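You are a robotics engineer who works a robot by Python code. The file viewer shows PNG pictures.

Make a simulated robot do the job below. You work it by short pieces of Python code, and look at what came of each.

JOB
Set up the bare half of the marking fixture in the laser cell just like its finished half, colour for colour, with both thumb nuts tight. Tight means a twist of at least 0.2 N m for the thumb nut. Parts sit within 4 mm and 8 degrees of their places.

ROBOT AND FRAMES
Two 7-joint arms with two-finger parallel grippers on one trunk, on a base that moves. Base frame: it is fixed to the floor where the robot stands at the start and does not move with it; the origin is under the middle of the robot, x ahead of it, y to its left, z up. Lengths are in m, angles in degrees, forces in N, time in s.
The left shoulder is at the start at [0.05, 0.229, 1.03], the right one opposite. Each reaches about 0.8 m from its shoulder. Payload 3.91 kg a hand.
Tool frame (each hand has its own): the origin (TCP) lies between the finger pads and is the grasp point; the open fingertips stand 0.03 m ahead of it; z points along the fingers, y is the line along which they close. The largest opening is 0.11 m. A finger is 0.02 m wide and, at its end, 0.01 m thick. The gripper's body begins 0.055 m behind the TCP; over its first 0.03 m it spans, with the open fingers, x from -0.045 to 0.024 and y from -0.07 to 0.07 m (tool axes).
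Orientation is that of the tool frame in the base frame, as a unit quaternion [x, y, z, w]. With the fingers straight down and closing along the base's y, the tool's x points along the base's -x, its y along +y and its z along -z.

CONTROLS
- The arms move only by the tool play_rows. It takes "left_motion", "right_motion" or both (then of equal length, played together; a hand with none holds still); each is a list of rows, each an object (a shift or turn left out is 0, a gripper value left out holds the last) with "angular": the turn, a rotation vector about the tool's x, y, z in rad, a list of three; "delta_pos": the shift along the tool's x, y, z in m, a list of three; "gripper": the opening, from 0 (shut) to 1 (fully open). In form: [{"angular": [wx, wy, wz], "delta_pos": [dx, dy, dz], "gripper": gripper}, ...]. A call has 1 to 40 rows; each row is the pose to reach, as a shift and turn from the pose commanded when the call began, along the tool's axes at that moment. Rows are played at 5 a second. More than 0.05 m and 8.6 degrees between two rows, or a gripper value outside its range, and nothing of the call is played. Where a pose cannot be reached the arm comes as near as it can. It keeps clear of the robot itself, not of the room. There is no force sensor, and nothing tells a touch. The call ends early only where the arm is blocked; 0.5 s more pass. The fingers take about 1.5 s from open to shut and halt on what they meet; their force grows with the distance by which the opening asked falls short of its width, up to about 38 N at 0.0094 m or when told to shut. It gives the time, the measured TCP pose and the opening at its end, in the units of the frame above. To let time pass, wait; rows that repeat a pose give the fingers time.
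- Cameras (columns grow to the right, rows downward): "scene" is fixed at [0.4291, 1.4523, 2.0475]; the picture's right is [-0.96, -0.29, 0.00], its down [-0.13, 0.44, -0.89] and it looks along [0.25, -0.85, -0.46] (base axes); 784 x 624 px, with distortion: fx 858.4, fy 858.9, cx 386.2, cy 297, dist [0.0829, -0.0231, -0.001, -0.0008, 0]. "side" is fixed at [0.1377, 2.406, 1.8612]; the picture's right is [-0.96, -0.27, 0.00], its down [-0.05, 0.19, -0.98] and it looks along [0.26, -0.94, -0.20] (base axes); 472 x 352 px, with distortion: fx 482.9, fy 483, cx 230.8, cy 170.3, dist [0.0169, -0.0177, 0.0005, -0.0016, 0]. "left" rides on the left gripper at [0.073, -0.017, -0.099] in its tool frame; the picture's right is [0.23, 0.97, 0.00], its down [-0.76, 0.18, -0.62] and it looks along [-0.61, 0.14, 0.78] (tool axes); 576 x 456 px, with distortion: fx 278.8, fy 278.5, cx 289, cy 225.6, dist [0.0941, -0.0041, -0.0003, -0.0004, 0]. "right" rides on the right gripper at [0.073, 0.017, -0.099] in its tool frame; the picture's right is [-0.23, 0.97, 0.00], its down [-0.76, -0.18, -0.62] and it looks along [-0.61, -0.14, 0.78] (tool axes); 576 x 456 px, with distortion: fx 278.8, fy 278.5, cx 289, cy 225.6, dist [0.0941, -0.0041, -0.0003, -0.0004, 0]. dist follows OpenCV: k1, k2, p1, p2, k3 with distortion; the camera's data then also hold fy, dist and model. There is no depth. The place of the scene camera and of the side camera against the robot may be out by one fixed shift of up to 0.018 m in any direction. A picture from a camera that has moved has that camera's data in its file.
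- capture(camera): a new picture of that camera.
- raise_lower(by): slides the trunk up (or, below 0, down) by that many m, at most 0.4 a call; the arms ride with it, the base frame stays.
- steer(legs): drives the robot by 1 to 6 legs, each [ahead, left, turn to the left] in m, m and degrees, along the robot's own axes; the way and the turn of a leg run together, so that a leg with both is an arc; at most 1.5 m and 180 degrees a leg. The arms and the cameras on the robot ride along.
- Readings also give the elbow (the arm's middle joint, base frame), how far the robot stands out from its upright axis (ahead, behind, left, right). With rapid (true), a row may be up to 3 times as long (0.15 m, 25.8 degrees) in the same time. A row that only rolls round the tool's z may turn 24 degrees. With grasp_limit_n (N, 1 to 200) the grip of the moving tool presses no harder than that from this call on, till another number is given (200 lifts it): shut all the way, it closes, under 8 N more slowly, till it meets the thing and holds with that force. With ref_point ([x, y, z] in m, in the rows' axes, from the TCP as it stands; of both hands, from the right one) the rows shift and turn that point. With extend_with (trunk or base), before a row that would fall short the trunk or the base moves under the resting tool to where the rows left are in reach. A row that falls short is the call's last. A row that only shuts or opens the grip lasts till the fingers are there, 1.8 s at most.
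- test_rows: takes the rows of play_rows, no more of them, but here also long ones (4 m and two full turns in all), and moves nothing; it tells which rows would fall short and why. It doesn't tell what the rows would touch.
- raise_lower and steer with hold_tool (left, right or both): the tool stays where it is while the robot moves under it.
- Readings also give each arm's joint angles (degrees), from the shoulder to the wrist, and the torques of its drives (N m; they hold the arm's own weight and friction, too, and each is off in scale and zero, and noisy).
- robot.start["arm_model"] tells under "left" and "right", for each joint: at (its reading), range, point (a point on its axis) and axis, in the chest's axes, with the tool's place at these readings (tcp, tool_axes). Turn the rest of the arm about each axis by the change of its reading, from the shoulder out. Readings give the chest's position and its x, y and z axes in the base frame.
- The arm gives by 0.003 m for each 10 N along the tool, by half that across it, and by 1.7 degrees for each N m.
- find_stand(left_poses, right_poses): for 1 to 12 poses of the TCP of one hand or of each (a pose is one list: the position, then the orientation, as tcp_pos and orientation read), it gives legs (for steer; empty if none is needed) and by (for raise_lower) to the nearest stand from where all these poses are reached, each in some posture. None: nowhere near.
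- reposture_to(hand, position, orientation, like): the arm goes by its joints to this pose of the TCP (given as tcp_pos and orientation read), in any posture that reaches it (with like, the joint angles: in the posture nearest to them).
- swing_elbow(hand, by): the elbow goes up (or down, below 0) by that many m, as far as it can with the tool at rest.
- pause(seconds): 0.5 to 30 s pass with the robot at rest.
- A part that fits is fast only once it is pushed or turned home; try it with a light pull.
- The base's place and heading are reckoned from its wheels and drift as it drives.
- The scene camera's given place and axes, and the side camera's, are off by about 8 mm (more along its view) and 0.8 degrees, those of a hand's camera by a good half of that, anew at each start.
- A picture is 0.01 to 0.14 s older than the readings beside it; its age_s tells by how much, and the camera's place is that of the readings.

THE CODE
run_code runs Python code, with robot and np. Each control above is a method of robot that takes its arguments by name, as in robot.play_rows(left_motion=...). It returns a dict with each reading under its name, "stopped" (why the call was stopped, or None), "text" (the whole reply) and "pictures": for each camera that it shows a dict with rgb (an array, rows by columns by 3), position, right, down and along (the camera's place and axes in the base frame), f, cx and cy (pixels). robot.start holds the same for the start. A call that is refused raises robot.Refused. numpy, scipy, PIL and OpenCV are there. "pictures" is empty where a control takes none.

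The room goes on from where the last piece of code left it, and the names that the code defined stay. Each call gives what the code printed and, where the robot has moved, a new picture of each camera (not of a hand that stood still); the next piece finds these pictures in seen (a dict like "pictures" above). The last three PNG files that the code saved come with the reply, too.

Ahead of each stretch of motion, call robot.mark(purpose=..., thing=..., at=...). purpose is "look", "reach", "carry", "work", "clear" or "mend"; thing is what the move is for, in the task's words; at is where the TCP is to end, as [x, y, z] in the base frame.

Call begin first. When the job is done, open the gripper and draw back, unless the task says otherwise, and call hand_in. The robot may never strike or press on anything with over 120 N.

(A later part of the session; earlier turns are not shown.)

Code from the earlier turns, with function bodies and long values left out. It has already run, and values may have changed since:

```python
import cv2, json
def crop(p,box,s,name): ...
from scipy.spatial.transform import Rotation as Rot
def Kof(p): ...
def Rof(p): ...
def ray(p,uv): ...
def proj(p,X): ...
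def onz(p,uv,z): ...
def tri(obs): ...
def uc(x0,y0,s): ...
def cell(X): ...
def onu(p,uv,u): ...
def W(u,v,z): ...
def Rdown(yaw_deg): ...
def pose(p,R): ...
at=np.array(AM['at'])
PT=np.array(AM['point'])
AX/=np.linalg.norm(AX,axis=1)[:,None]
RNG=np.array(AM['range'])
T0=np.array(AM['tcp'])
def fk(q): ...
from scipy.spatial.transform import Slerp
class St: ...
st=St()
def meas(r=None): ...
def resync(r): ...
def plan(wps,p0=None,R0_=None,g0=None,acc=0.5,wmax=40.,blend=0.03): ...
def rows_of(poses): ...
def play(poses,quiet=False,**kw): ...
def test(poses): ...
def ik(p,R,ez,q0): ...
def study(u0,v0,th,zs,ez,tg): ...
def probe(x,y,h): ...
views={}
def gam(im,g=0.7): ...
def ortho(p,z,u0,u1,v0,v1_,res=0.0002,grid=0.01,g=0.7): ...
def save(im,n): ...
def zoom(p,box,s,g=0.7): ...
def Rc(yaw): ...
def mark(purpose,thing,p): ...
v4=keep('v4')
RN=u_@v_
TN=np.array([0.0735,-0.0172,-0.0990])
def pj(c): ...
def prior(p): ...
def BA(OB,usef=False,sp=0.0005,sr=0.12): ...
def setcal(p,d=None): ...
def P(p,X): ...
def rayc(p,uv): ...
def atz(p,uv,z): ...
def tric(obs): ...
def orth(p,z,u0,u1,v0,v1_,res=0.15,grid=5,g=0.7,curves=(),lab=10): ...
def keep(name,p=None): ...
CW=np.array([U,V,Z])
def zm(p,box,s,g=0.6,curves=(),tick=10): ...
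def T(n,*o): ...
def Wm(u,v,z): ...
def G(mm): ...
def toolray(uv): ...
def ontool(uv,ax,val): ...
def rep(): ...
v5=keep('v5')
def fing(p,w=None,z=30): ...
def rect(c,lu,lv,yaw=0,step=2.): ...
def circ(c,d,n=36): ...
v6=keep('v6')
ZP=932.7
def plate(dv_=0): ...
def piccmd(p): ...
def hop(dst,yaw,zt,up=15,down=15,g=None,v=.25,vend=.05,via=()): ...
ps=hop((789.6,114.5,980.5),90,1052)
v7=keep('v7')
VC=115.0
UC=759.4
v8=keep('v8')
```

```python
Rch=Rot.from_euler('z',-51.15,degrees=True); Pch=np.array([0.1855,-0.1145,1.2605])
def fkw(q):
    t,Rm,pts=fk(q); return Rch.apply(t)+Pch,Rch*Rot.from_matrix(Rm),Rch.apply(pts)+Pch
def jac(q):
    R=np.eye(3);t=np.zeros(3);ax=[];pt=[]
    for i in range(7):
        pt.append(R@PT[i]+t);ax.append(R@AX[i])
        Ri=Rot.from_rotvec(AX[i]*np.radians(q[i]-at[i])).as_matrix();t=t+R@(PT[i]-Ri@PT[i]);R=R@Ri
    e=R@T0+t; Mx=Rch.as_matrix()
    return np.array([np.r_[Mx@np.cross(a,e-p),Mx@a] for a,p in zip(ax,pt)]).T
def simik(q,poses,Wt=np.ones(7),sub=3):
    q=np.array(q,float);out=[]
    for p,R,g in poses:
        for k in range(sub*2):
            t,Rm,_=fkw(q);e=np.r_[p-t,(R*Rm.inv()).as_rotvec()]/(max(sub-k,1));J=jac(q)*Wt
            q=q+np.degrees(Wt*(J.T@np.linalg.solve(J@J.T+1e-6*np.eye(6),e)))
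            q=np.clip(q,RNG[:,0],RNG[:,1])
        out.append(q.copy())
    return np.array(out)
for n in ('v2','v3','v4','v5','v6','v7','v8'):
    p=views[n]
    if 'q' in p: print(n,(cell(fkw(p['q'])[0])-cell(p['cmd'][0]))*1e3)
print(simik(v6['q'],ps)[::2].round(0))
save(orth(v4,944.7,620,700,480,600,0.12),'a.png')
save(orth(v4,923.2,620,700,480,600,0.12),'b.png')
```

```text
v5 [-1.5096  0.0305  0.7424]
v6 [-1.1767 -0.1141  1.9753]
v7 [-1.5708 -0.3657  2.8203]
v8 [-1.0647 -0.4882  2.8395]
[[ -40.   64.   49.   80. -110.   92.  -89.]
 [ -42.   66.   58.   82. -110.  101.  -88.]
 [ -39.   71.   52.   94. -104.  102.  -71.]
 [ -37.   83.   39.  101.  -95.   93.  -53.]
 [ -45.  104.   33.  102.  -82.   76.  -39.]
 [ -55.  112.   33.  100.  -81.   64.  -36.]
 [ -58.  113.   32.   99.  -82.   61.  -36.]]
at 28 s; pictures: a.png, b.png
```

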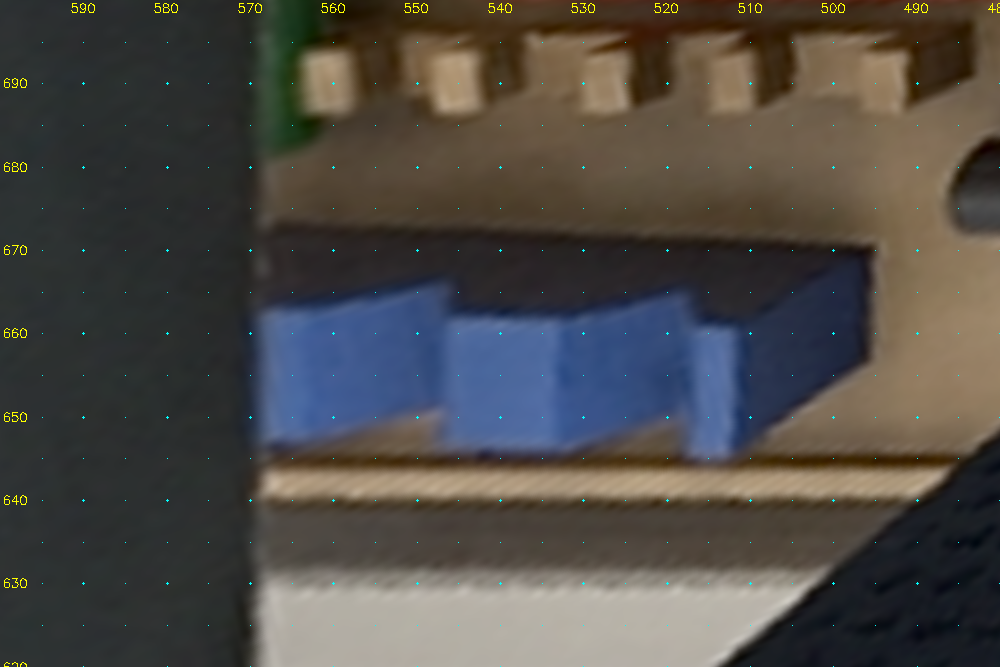

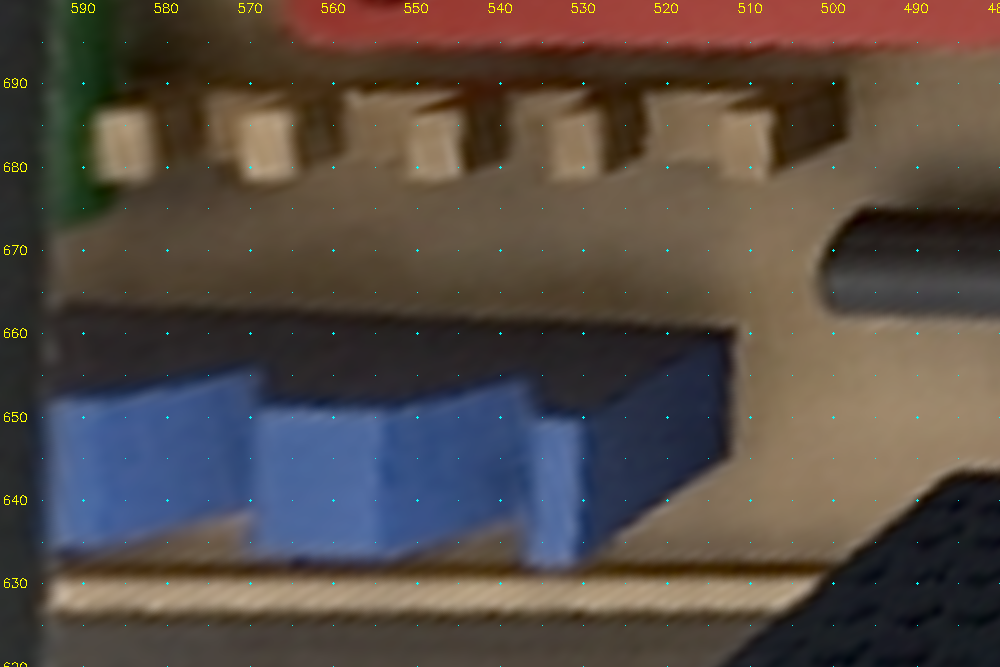

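```python
def chk(ps,q=None,show=False):
    Q=simik(q if q is not None else st.last['left_joint angles'],ps)
    E=np.array([cell(fkw(q)[2][3]) for q in Q]);mg=np.minimum(Q-RNG[:,0],RNG[:,1]-Q).min(0)
    print('rows',len(ps),'end q',Q[-1].round(0),'margin',mg.round(0),'elbow z',(E[:,2].min()*1e3).round(),(E[:,2].max()*1e3).round(),'max dq',np.abs(np.diff(Q,axis=0)).max().round(1) if len(Q)>1 else 0)
    if show: print(Q.round(0))
    return Q[-1]
def release(mm):
    play([(st.p,st.R,G(mm))],quiet=True)
sg=st.g; st.g=G(24)
ps=hop((654.2,554.8,981),88,1030,up=18,down=12); st.g=sg
chk(ps);test(ps)
mark('clear','blue V-block',st.p+[0,0,.02]); release(24)
mark('reach','second blue V-block',Wm(654.2,554.8,966))
play(ps); v9=keep('v9'); piccmd(v9)
save(orth(v9,944.7,620,700,490,620,0.13,curves=[rect((654.2,554.8,944.7),16,86,-2)]),'a.png')
```

```text
rows 15 end q [ -46.   51.   74.   72. -121.  100. -117.] margin [13. 31. 68. 37. 43.  5. 55.] elbow z 1125.0 1337.0 max dq 23.6
every row is in reach
t 32.5 cmd [654.2 554.8 981. ] err [-1.4 -1.7 -0.7] [ 0.09 -0.07  0.08] w 23.7 q [-50, 51, 73, 73, -117, 97, -115] tau [-3.47, 13.52, 5.84, 3.09, 0.04, 0.1, 0.01] elb [ 389.  419. 1143.]
pic-cmd [-1.8 -0.6 -1. ] [ 0.03 -0.13 -0.05] tt [653.1 554.  980.4]
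at 33 s; pictures: scene, left, side, a.png
```

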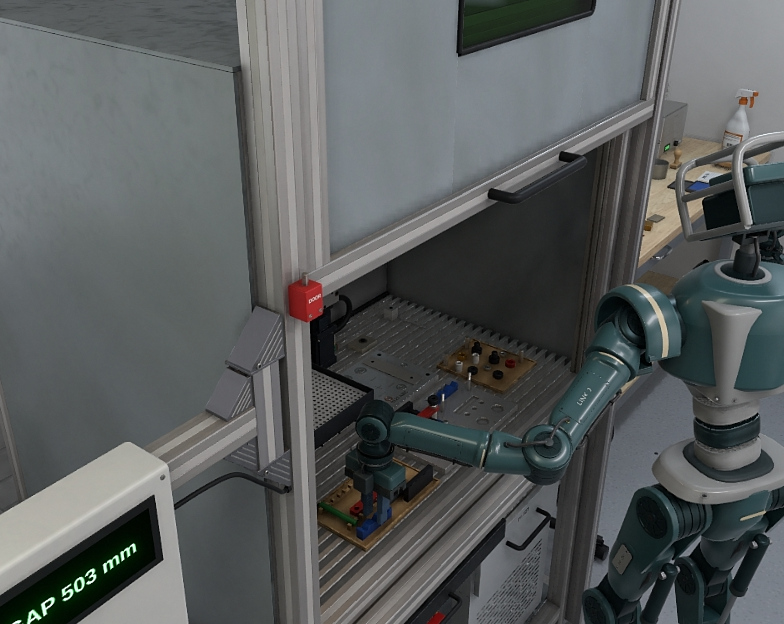

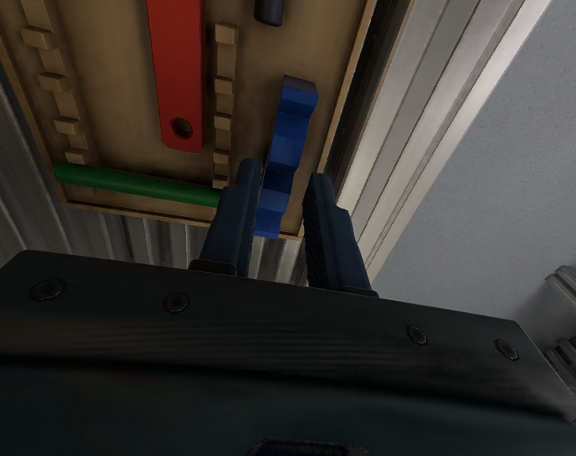

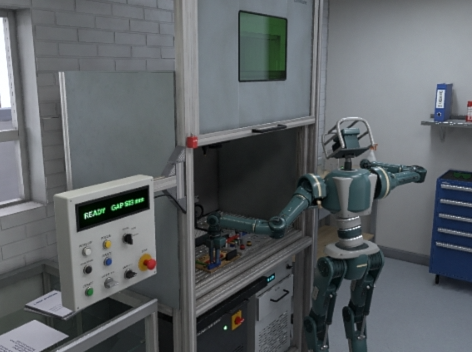

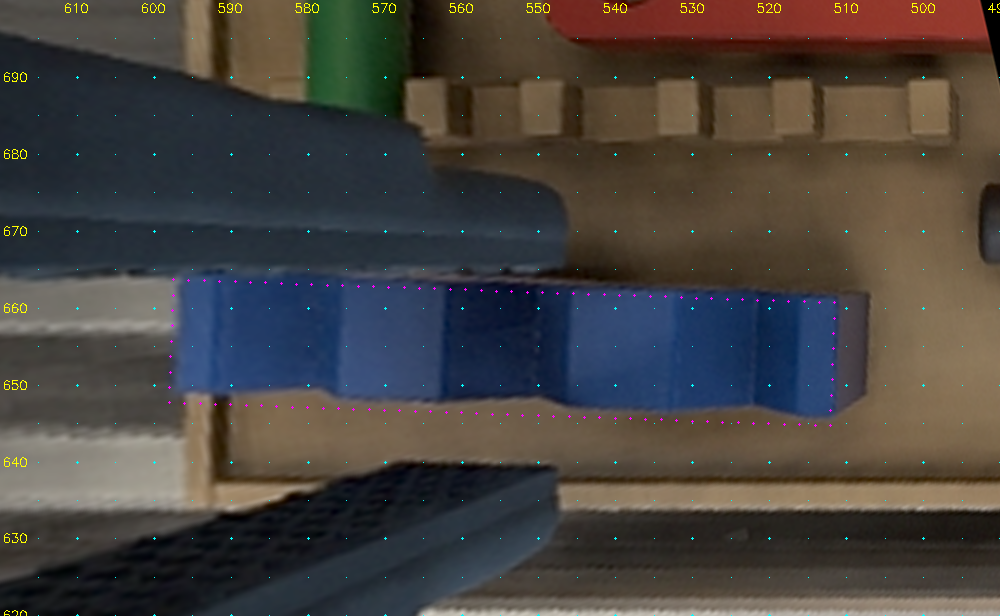

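```python
def grip(p,yaw=None,f=25,v=.04,pre=None):
    w=[]
    R1=st.R if yaw is None else Rc(yaw)
    if pre is not None: w.append(dict(p=Wm(p[0],p[1],pre),R=R1,v=v,b=.002))
    w.append(dict(p=Wm(*p),R=R1,v=v))
    ps=plan(w); ps+=[(ps[-1][0],ps[-1][1],0.0)]
    play(ps,grasp_limit_n=f)
mark('reach','second blue V-block',Wm(656.3,555,966.5))
grip((656.3,555.0,966.5),87.9,pre=977); v10=keep('v10'); piccmd(v10)
print('bottom in tool',v10['tt'][2]*1e3-923.2)
if 14.5<st.last['left_width']*1e3<17:
    ps=hop((729.6,115.2,980.5),90.15,1052,via=[]); chk(ps);test(ps)
    mark('carry','second blue V-block',Wm(729.6,115.2,972))
    play(ps); v11=keep('v11'); piccmd(v11)
    save(orth(v11,ZP,690,830,35,190,0.14,curves=plate()),'a.png')
    save(np.hstack([zm(v8,(240,60,350,270),4),zm(v10,(240,60,350,270),4),zm(v11,(240,60,350,270),4)]),'b.png')
```

```text
t 34.3 cmd [656.3 555.  966.5] err [ 1.1 -1.2  0. ] [ 0.09 -0.07  0.09] w 15.8 q [-49, 51, 71, 72, -118, 95, -116] tau [-3.19, 13.07, 6.01, 3.03, 0.03, 0.1, -0.06] elb [ 389.  417. 1137.]
pic-cmd [-0.6 -0.8  0.3] [ 0.11 -0.09  0.14] tt [656.5 554.3 966.6]
bottom in tool 43.40786023023554
rows 16 end q [-50. 105.  26. 113. -91.  64. -26.] margin [13. 42. 66. 26. 47.  4. 56.] elbow z 1140.0 1304.0 max dq 14.9
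every row is in reach
t 38.1 cmd [729.6 115.2 980.5] err [-1.7  0.5  0.9] [-0.06 -0.09 -0.26] w 15.8 q [-50, 105, 26, 114, -91, 64, -26] tau [8.93, 9.13, 6.59, -0.15, 0.13, 0.03, -0.12] elb [ 592.  347. 1301.]
pic-cmd [-0.9 -0.4  0.9] [-0.03 -0.06 -0.32] tt [728.7 115.2 981.1]
at 38 s; pictures: scene, left, side, a.png, b.png
```

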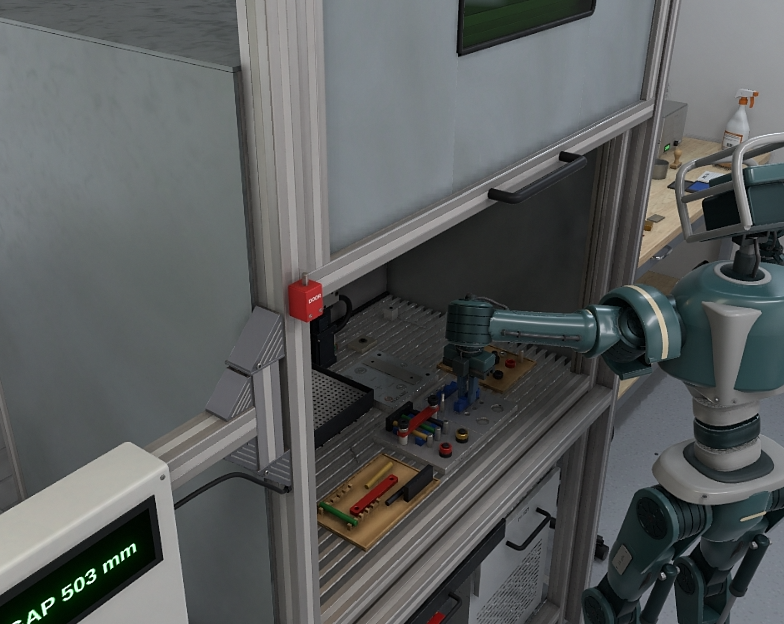

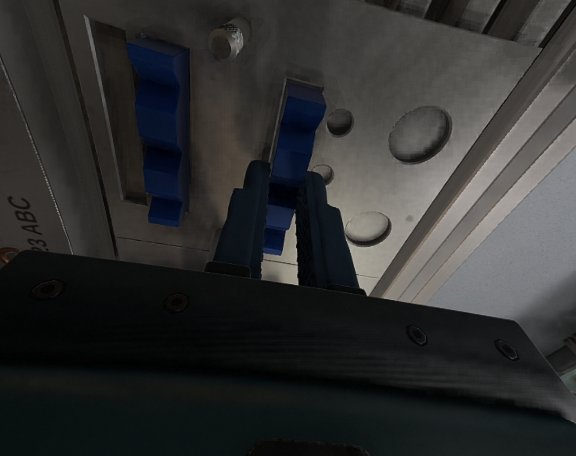

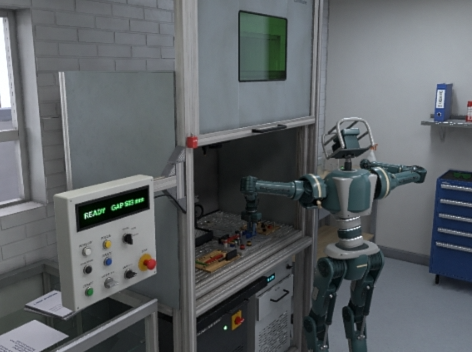

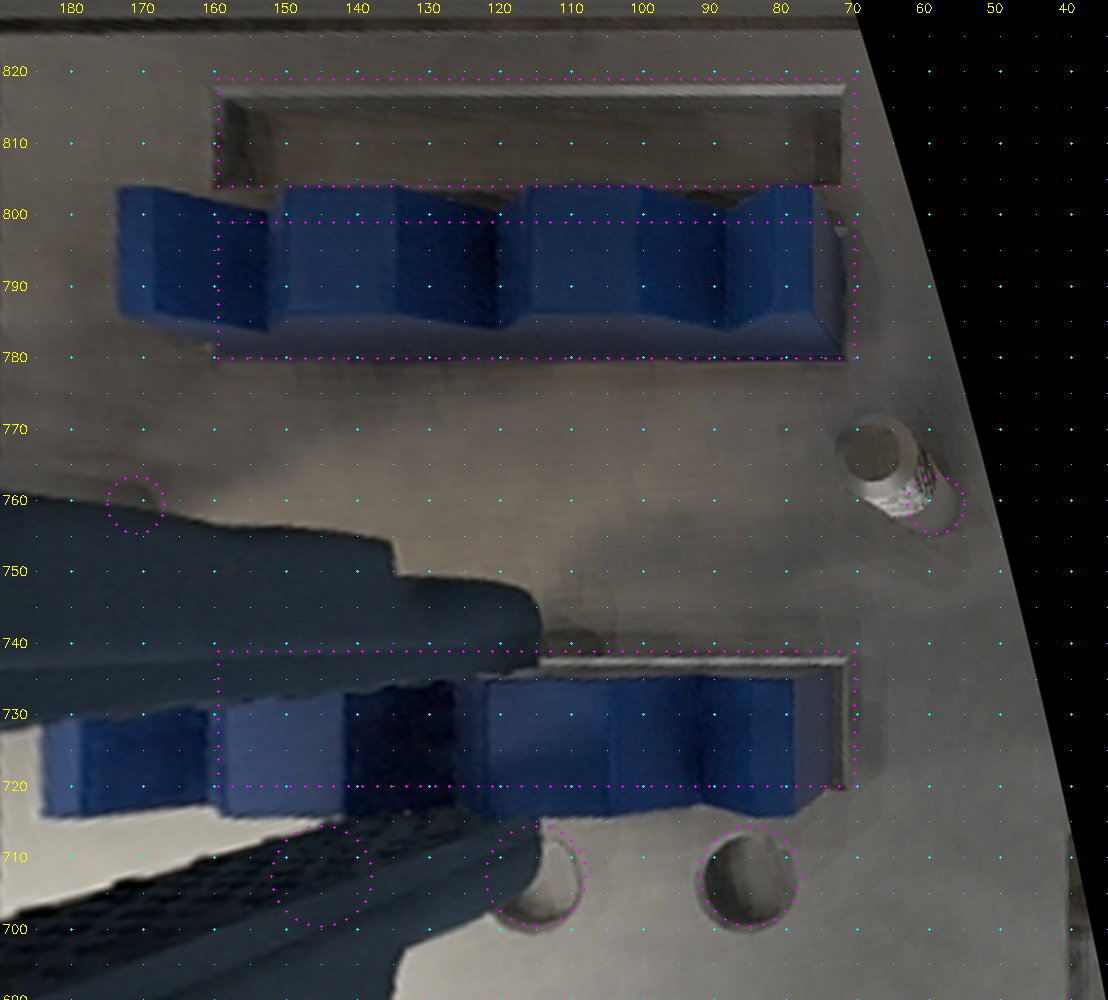

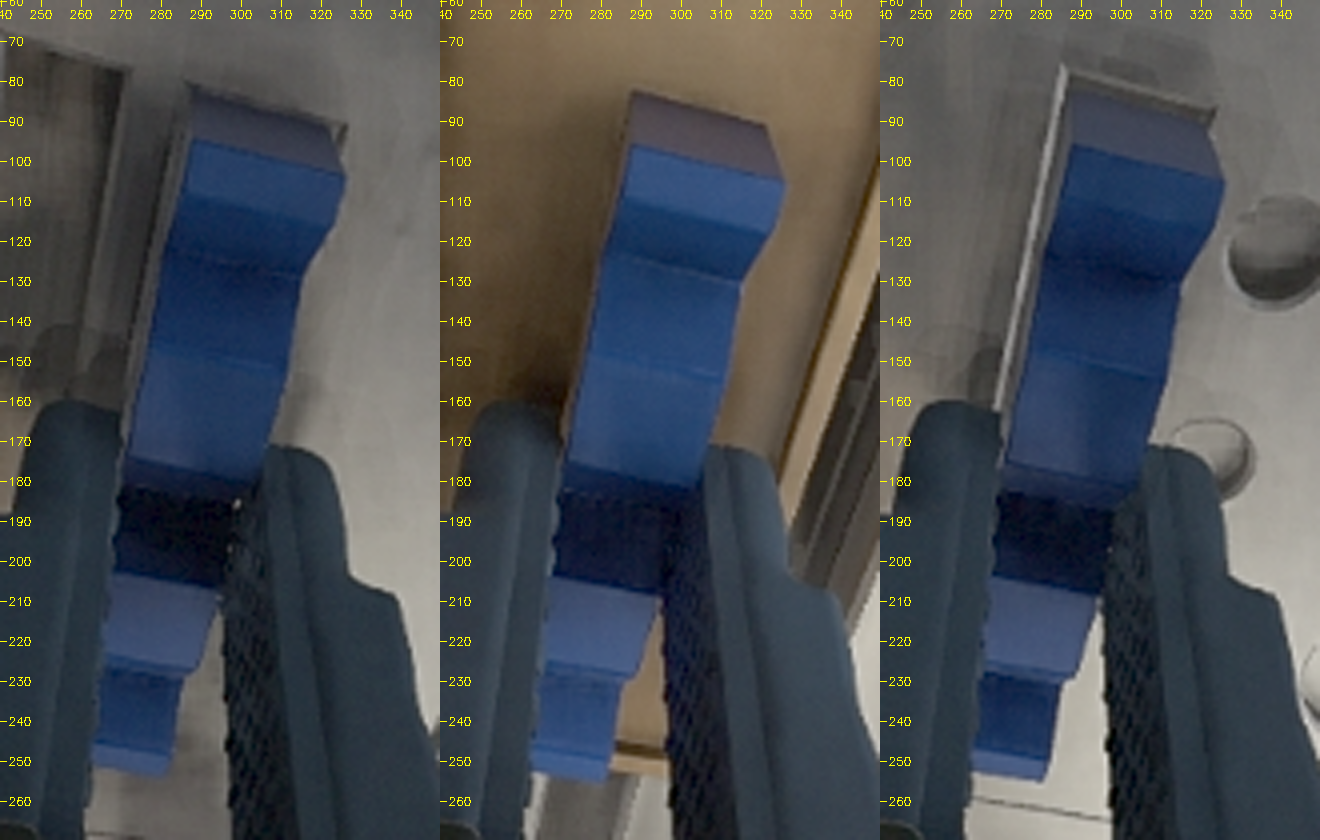

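```python
def insert(p,zc,v=.012,yaw=None):
    R1=st.R if yaw is None else Rc(yaw)
    play(plan([dict(p=Wm(p[0],p[1],zc),R=R1,v=.02,b=0.001),dict(p=Wm(*p),v=v)]))
mark('carry','second blue V-block',Wm(730.3,115.2,971.2))
insert((730.3,115.2,971.2),978.3,yaw=90.2); v12=keep('v12'); piccmd(v12)
save(orth(v12,ZP,690,830,35,190,0.18,curves=plate()),'a.png')
save(orth(v5,962.5,620,700,360,510,0.15),'b.png')
```

```text
t 39.2 cmd [730.3 115.2 971.2] err [-1.5 -0.4  3.5] [-0.16 -0.03  0.01] w 15.8 q [-50, 107, 24, 113, -90, 60, -26] tau [8.44, 7.68, 5.3, 0.3, -0.02, -0.47, -0.05] elb [ 596.  341. 1314.]
pic-cmd [-2.4 -1.4  3.1] [-0.21 -0.01  0.04] tt [729.  114.6 973.4]
at 39 s; pictures: scene, left, side, a.png, b.png
```

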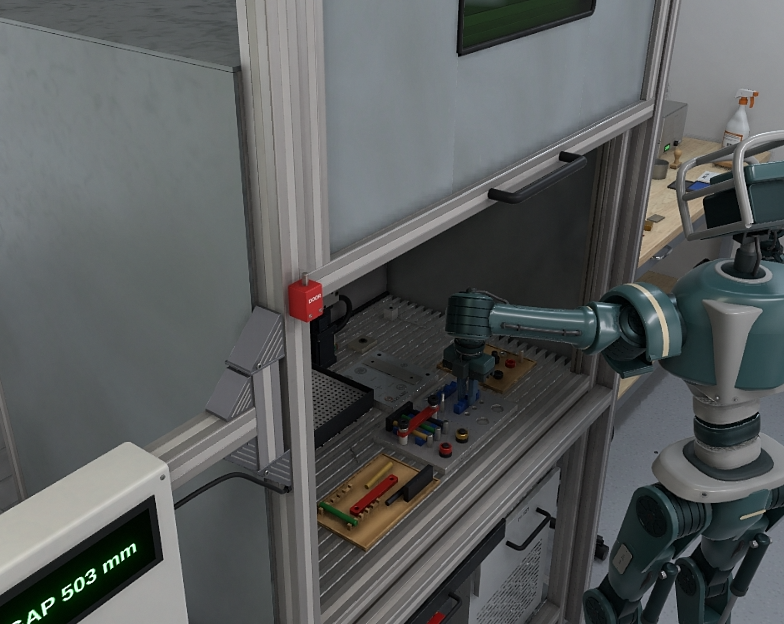

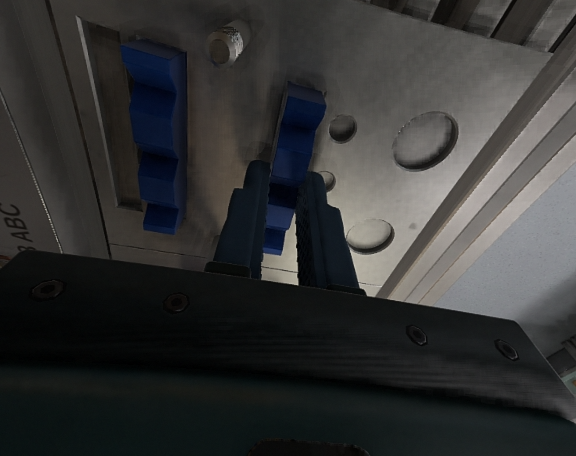

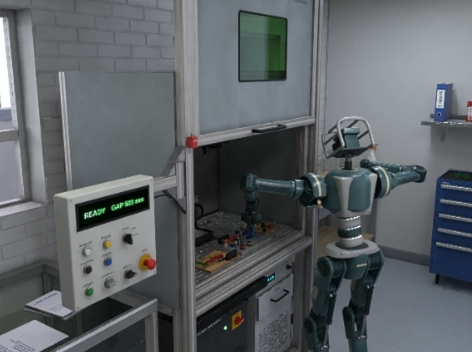

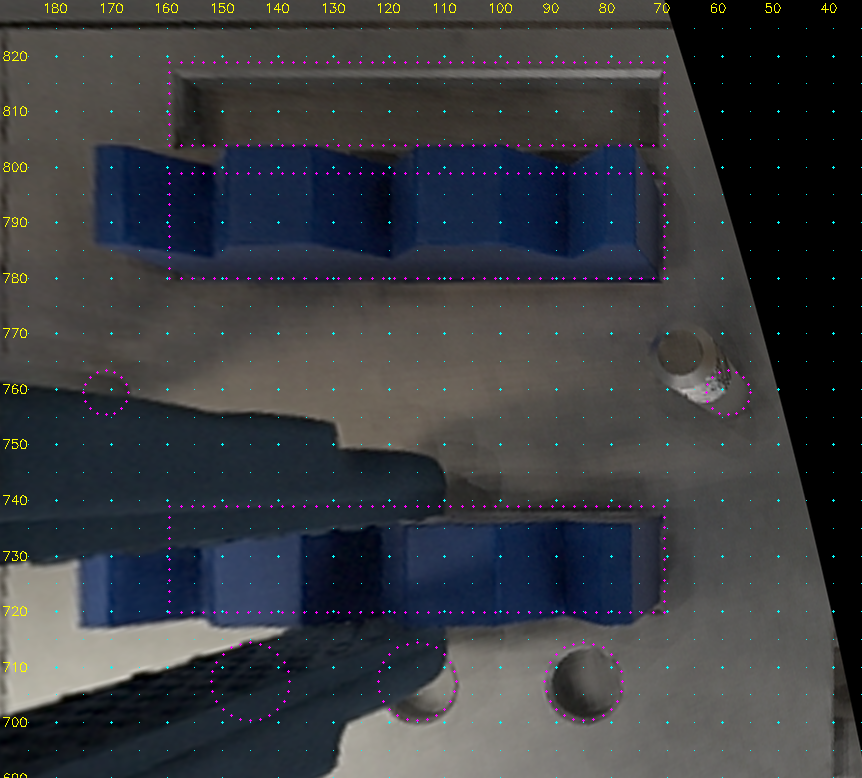

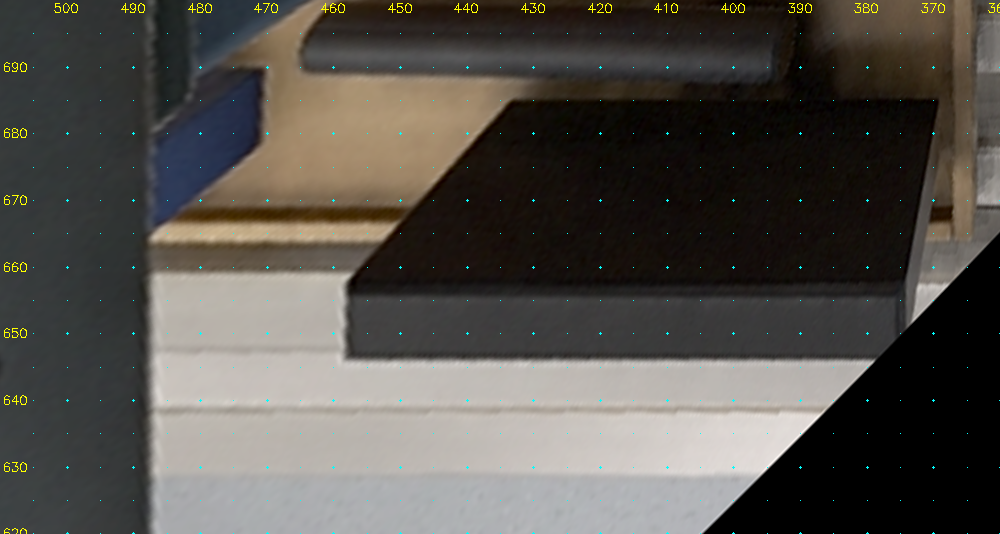

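```python
save(np.hstack([zm(v8,(270,65,340,125),9,g=.5),zm(v12,(270,65,340,125),9,g=.5)]),'a.png')
save(np.hstack([zm(v11,(240,130,340,270),5,g=.5),zm(v12,(240,130,340,270),5,g=.5)]),'b.png')
for p in (v11,v12): print((cell(fkw(p['q'])[0])*1e3).round(1))
```

```text
[728.6 114.7 983.5]
[728.9 115.  971.8]
at 39 s; pictures: a.png, b.png
```

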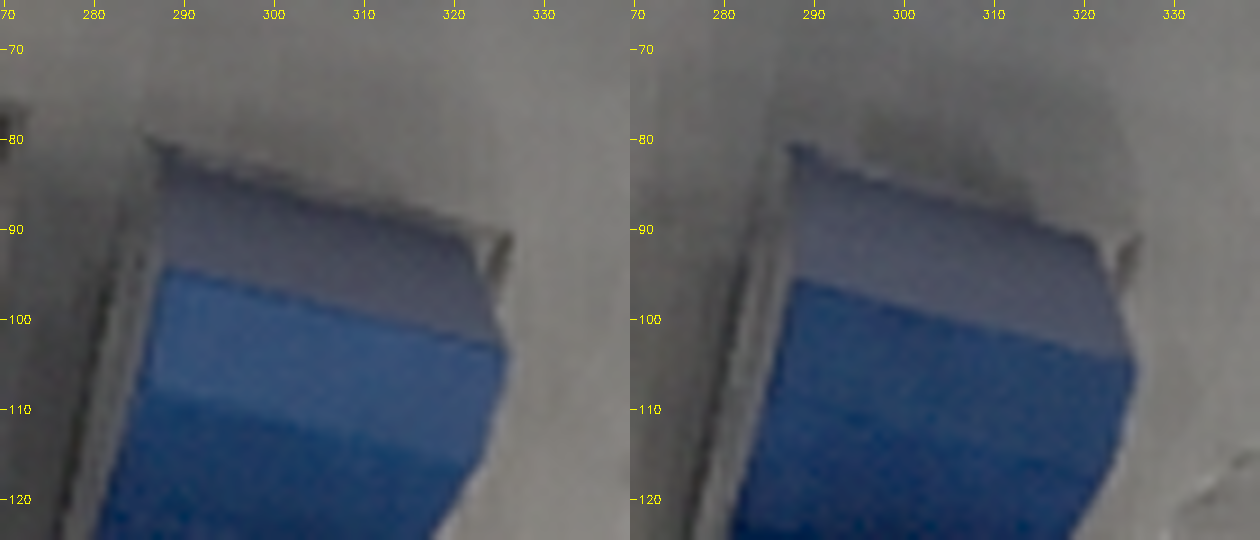

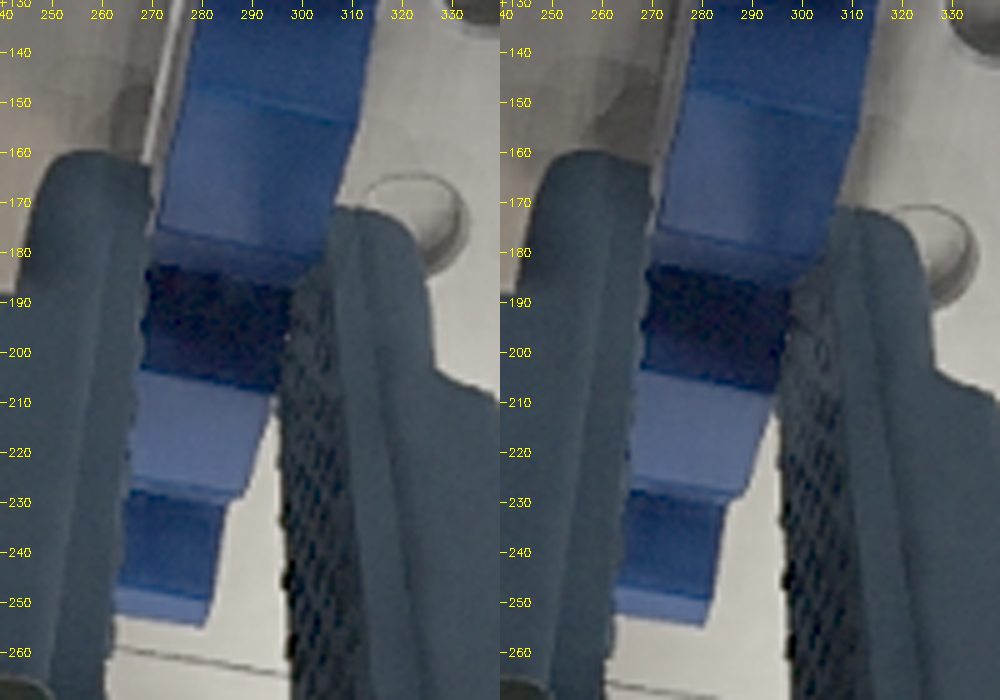

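```python
for p,R,r in st.log:
    mp,mR=meas(r); f=fkw(r['left_joint angles'])[0]
    print(r['t'],(cell(p)*1e3).round(1),((cell(mp)-cell(p))*1e3).round(1),'fk',((cell(f)-cell(p))*1e3).round(1),'chest',r['chest position'],r['trunk travel left (down, up)'],r['left_joint torques'])
```

```text
15.9 [ 717.3  196.6 1060. ] [-0.1 -1.5  0.6] fk [-0.6 -1.3  2.4] chest [0.1866, -0.1151, 1.2596] [-0.48, 0.023] [4.7, 12.84, 6.74, 1.43, -0.08, 0.15, -0.1]
17.6 [ 728.6  301.5 1055. ] [-0.3 -0.2  2.1] fk [-1.6 -0.6  1.2] chest [0.1867, -0.1147, 1.2613] [-0.48, 0.023] [2.19, 13.62, 6.06, 1.63, -0.13, 0.06, -0.14]
19.3 [ 740.   426.4 1030. ] [0.2 0.1 0.8] fk [-0.9 -0.6  0.5] chest [0.1867, -0.1147, 1.2613] [-0.48, 0.023] [0.55, 13.95, 6.49, 2.01, -0.06, -0.07, -0.16]
22.0 [759.4 424.7 981. ] [-0.4 -0.4  0.3] fk [-1.5  0.   0.7] chest [0.1868, -0.1147, 1.2613] [-0.48, 0.023] [1.23, 15.28, 6.74, 2.12, 0.03, 0.15, -0.1]
23.8 [759.4 424.5 965.7] [-0.  -0.2  2.3] fk [-1.2 -0.1  2. ] chest [0.1865, -0.1147, 1.2613] [-0.48, 0.023] [1.4, 13.71, 5.68, 2.48, 0.14, 0.07, -0.07]
26.9 [789.6 114.5 980.5] [-0.5 -0.1  1.2] fk [-1.6 -0.4  2.8] chest [0.1857, -0.1154, 1.2588] [-0.48, 0.023] [11.91, 6.88, 6.43, -0.32, -0.02, 0.17, -0.03]
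28.0 [790.  115.2 971.8] [-1.2 -0.7  0.6] fk [-1.1 -0.5  2.8] chest [0.1859, -0.1155, 1.2592] [-0.48, 0.023] [11.26, 8.41, 6.06, -1.23, 0.11, -0.26, -0.02]
28.8 [790.  115.2 971.8] [-1.2 -0.9  0.6] fk [-1.5 -0.3  1.9] chest [0.1857, -0.1153, 1.2592] [-0.48, 0.023] [10.93, 8.26, 6.09, -1.51, 0.11, 0.0, -0.1]
32.5 [654.2 554.8 981. ] [-1.4 -1.7 -0.7] fk [-2.1 -0.6  0.4] chest [0.1868, -0.1141, 1.26] [-0.48, 0.023] [-3.47, 13.52, 5.84, 3.09, 0.04, 0.1, 0.01]
34.3 [656.3 555.  966.5] [ 1.1 -1.2  0. ] fk [-1.5 -0.6  0.3] chest [0.1868, -0.1141, 1.26] [-0.48, 0.023] [-3.19, 13.07, 6.01, 3.03, 0.03, 0.1, -0.06]
38.1 [729.6 115.2 980.5] [-1.7  0.5  0.9] fk [-1.  -0.5  3. ] chest [0.186, -0.116, 1.2584] [-0.48, 0.023] [8.93, 9.13, 6.59, -0.15, 0.13, 0.03, -0.12]
39.2 [730.3 115.2 971.2] [-1.5 -0.4  3.5] fk [-1.4 -0.2  0.6] chest [0.1854, -0.1159, 1.2626] [-0.48, 0.023] [8.44, 7.68, 5.3, 0.3, -0.02, -0.47, -0.05]
at 39 s; pictures: none, as the robot has not moved
```

```python
c=robot.capture(camera='left'); print(c['text'][:1500])
v12b=keep('v12b',c['pictures']['left']); piccmd(v12b)
def flow(a,b,pts,h=9):
    ga=cv2.cvtColor(a['rgb'],cv2.COLOR_RGB2GRAY);gb=cv2.cvtColor(b['rgb'],cv2.COLOR_RGB2GRAY)
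    p0=np.array(pts,np.float32)[:,None];p1,s,e=cv2.calcOpticalFlowPyrLK(ga,gb,p0,None,winSize=(2*h+1,2*h+1),maxLevel=2)
    return (p1-p0)[:,0]
print(flow(v12,v12b,[(79,18),(226,48),(343,129),(426,140),(369,235),(160,232),(300,100)]))
```

```text
taken
pic-cmd [-2.4 -1.4  3.1] [-0.21 -0.01  0.04] tt [729.  114.6 973.4]
[[-0.0091 -0.0098]
 [-0.0526 -0.0514]
 [-0.0766  0.0401]
 [ 0.265  -0.571 ]
 [ 0.2245  0.0508]
 [ 0.0148 -0.0599]
 [ 0.2201  0.0846]]
at 39 s; pictures: none, as the robot has not moved
```

```python
mark('clear','second blue V-block',st.p+[0,0,.02]); release(22); rep(); print(st.last['chest position'])
v13=keep('v13'); piccmd(v13)
save(orth(v13,ZP,690,830,35,190,0.13,curves=plate()),'a.png')
print(flow(v12,v13,[(79,18),(226,48),(343,129),(426,140),(369,235),(160,232),(300,100),(275,252)]))
```

```text
t 39.8 cmd [730.3 115.2 971.2] err [-0.7 -0.1  1.8] [-0.19  0.13  0.01] w 22.2 q [-50, 107, 24, 113, -90, 60, -26] tau [8.76, 9.14, 6.31, -0.32, -0.06, 0.14, 0.02] elb [ 598.  338. 1307.]
[0.1859, -0.1164, 1.2622]
pic-cmd [-0.2  0.3  1.1] [-0.3   0.03 -0.09] tt [730.  115.2 972.2]
[[-1.086  -0.2563]
 [ 2.3724 -0.298 ]
 [ 2.8326  1.7974]
 [12.7032 -9.6533]
 [ 4.1328  2.315 ]
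 [-6.6229  1.3192]
 [-0.7421  0.0075]
 [ 1.037  -0.1279]]
at 40 s; pictures: scene, left, side, a.png
```

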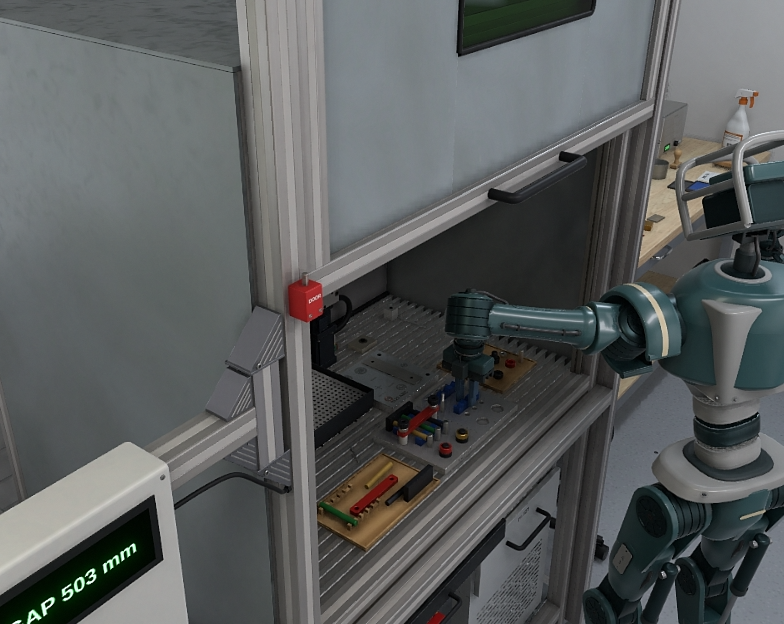

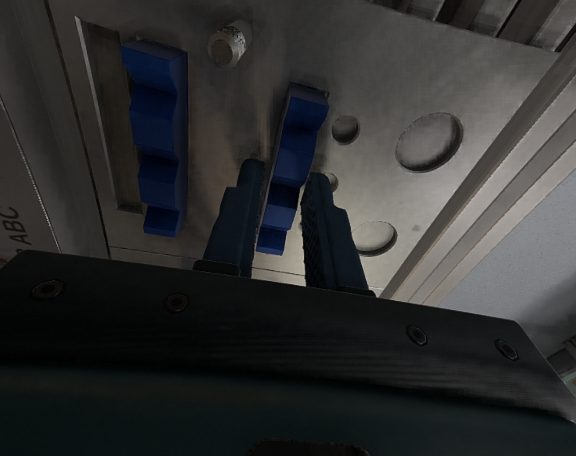

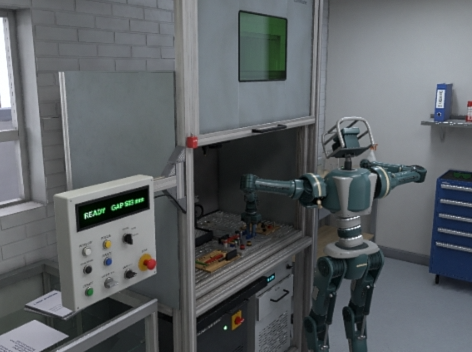

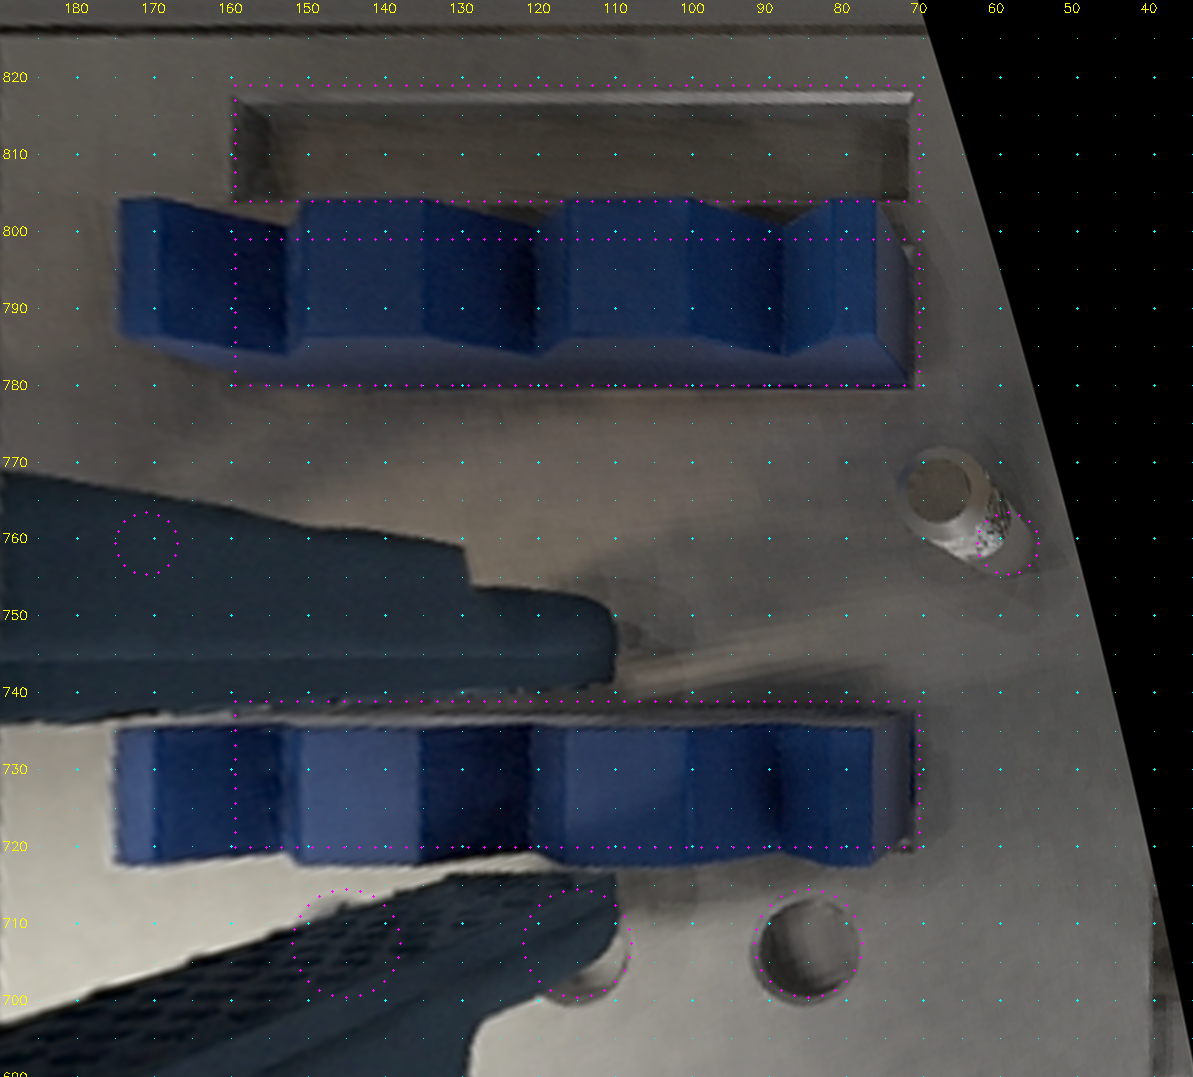

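```python
ps=hop((649,418.8,994.5),90.3,1035,up=18,down=12,g=G(21)); chk(ps);test(ps)
mark('reach','black stop plate',Wm(649,418.8,978))
play(ps); v14=keep('v14'); piccmd(v14)
save(orth(v14,959.2,620,690,360,480,0.13,curves=[rect((648.4,418.6,959.2),12,86,0.3)]),'a.png')
```

```text
rows 12 end q [ -48.   44.   68.  104. -116.  105.  -89.] margin [17. 41. 75. 25. 48.  3. 83.] elbow z 1114.0 1310.0 max dq 19.9
every row is in reach
t 42.7 cmd [649.  418.8 994.5] err [0.1 0.4 0.3] [-0.16 -0.03 -0.09] w 22.2 q [-51, 45, 68, 104, -114, 103, -88] tau [-3.06, 9.85, 6.39, 2.85, 0.07, 0.2, -0.03] elb [ 353.  411. 1123.]
pic-cmd [-0.  -0.5  0.3] [-0.27 -0.08 -0.11] tt [649.  418.8 994.7]
at 43 s; pictures: scene, left, side, a.png
```

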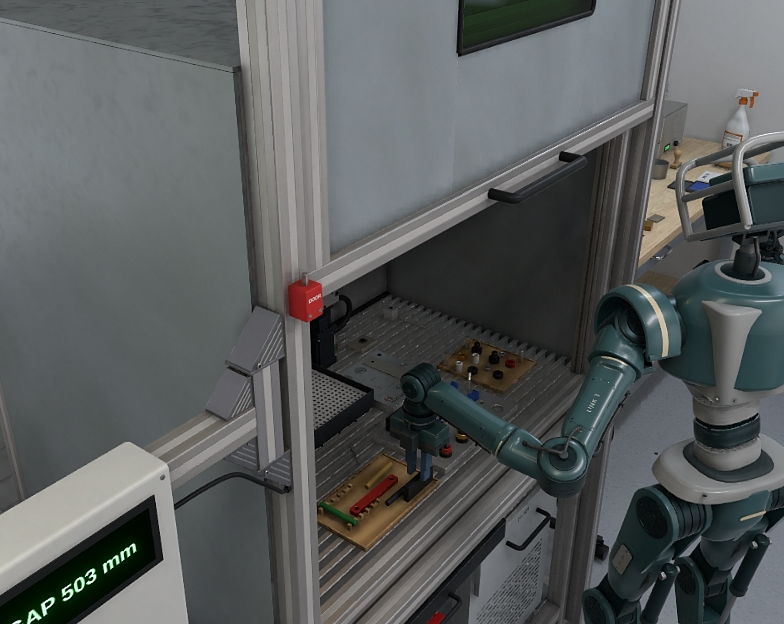

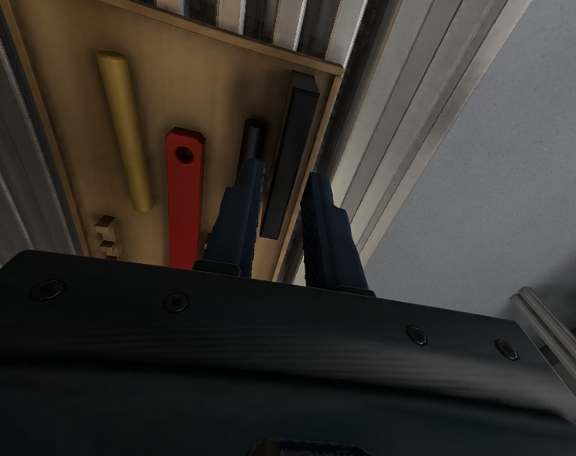

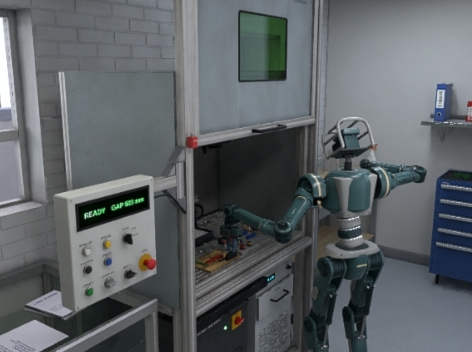

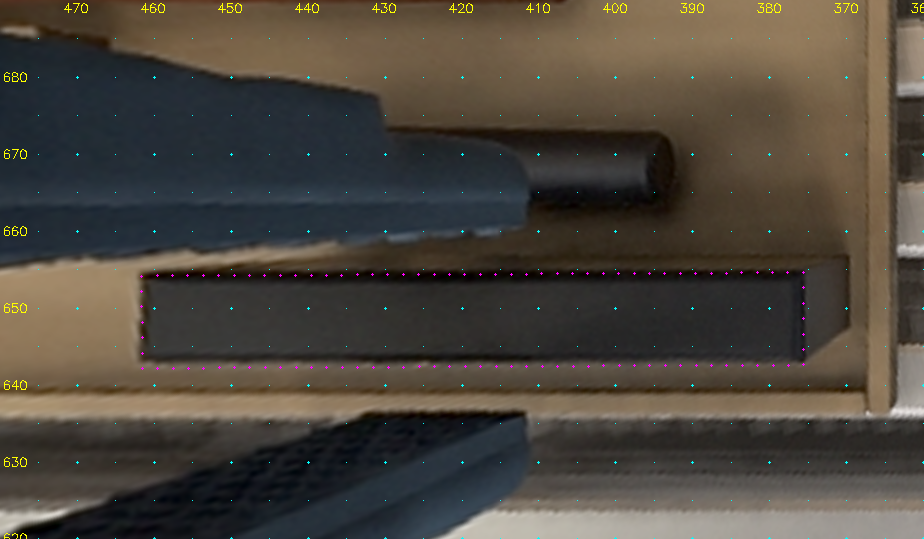

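```python
mark('reach','black stop plate',Wm(649,418.6,978.2))
grip((649.0,418.6,978.2),90.1); v15=keep('v15'); piccmd(v15)
print('bottom in tool',v15['tt'][2]*1e3-923.2)
if 10.5<st.last['left_width']*1e3<13:
    ps=hop((811.9,115.2,992.5),90.15,1058,down=22); chk(ps);test(ps)
    mark('carry','black stop plate',Wm(811.9,115.2,983))
    play(ps); v16=keep('v16'); piccmd(v16)
    save(orth(v16,ZP,690,830,35,190,0.13,curves=plate()),'a.png')
    save(np.hstack([zm(v15,(250,55,350,135),7,g=.5),zm(v16,(250,55,350,135),7,g=.5)]),'b.png')
```

```text
t 44.5 cmd [649.  418.6 978.2] err [-1.2 -1.6  0.7] [-0.16 -0.03  0.11] w 11.3 q [-51, 44, 66, 104, -115, 101, -88] tau [-2.54, 10.98, 5.86, 2.77, 0.05, 0.06, -0.04] elb [ 350.  412. 1122.]
pic-cmd [-0.9 -0.2  0.9] [-0.24 -0.18 -0.03] tt [648.3 418.  978.7]
bottom in tool 55.54845457725264
rows 14 end q [-61. 114.  37.  94. -79.  64. -40.] margin [ 5. 33. 72. 33. 49.  3. 84.] elbow z 1124.0 1322.0 max dq 13.4
every row is in reach
t 48.4 cmd [811.9 115.2 992.5] err [ 0.5 -1.4  1. ] [-0.09  0.06  0.06] w 11.3 q [-54, 118, 26, 94, -74, 59, -41] tau [11.6, 8.49, 6.05, -1.45, 0.13, 0.17, -0.07] elb [ 628.  297. 1335.]
pic-cmd [ 0.3 -1.9  0.2] [-0.15 -0.07 -0.03] tt [812.2 114.1 992.9]
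at 48 s; pictures: scene, left, side, a.png, b.png
```

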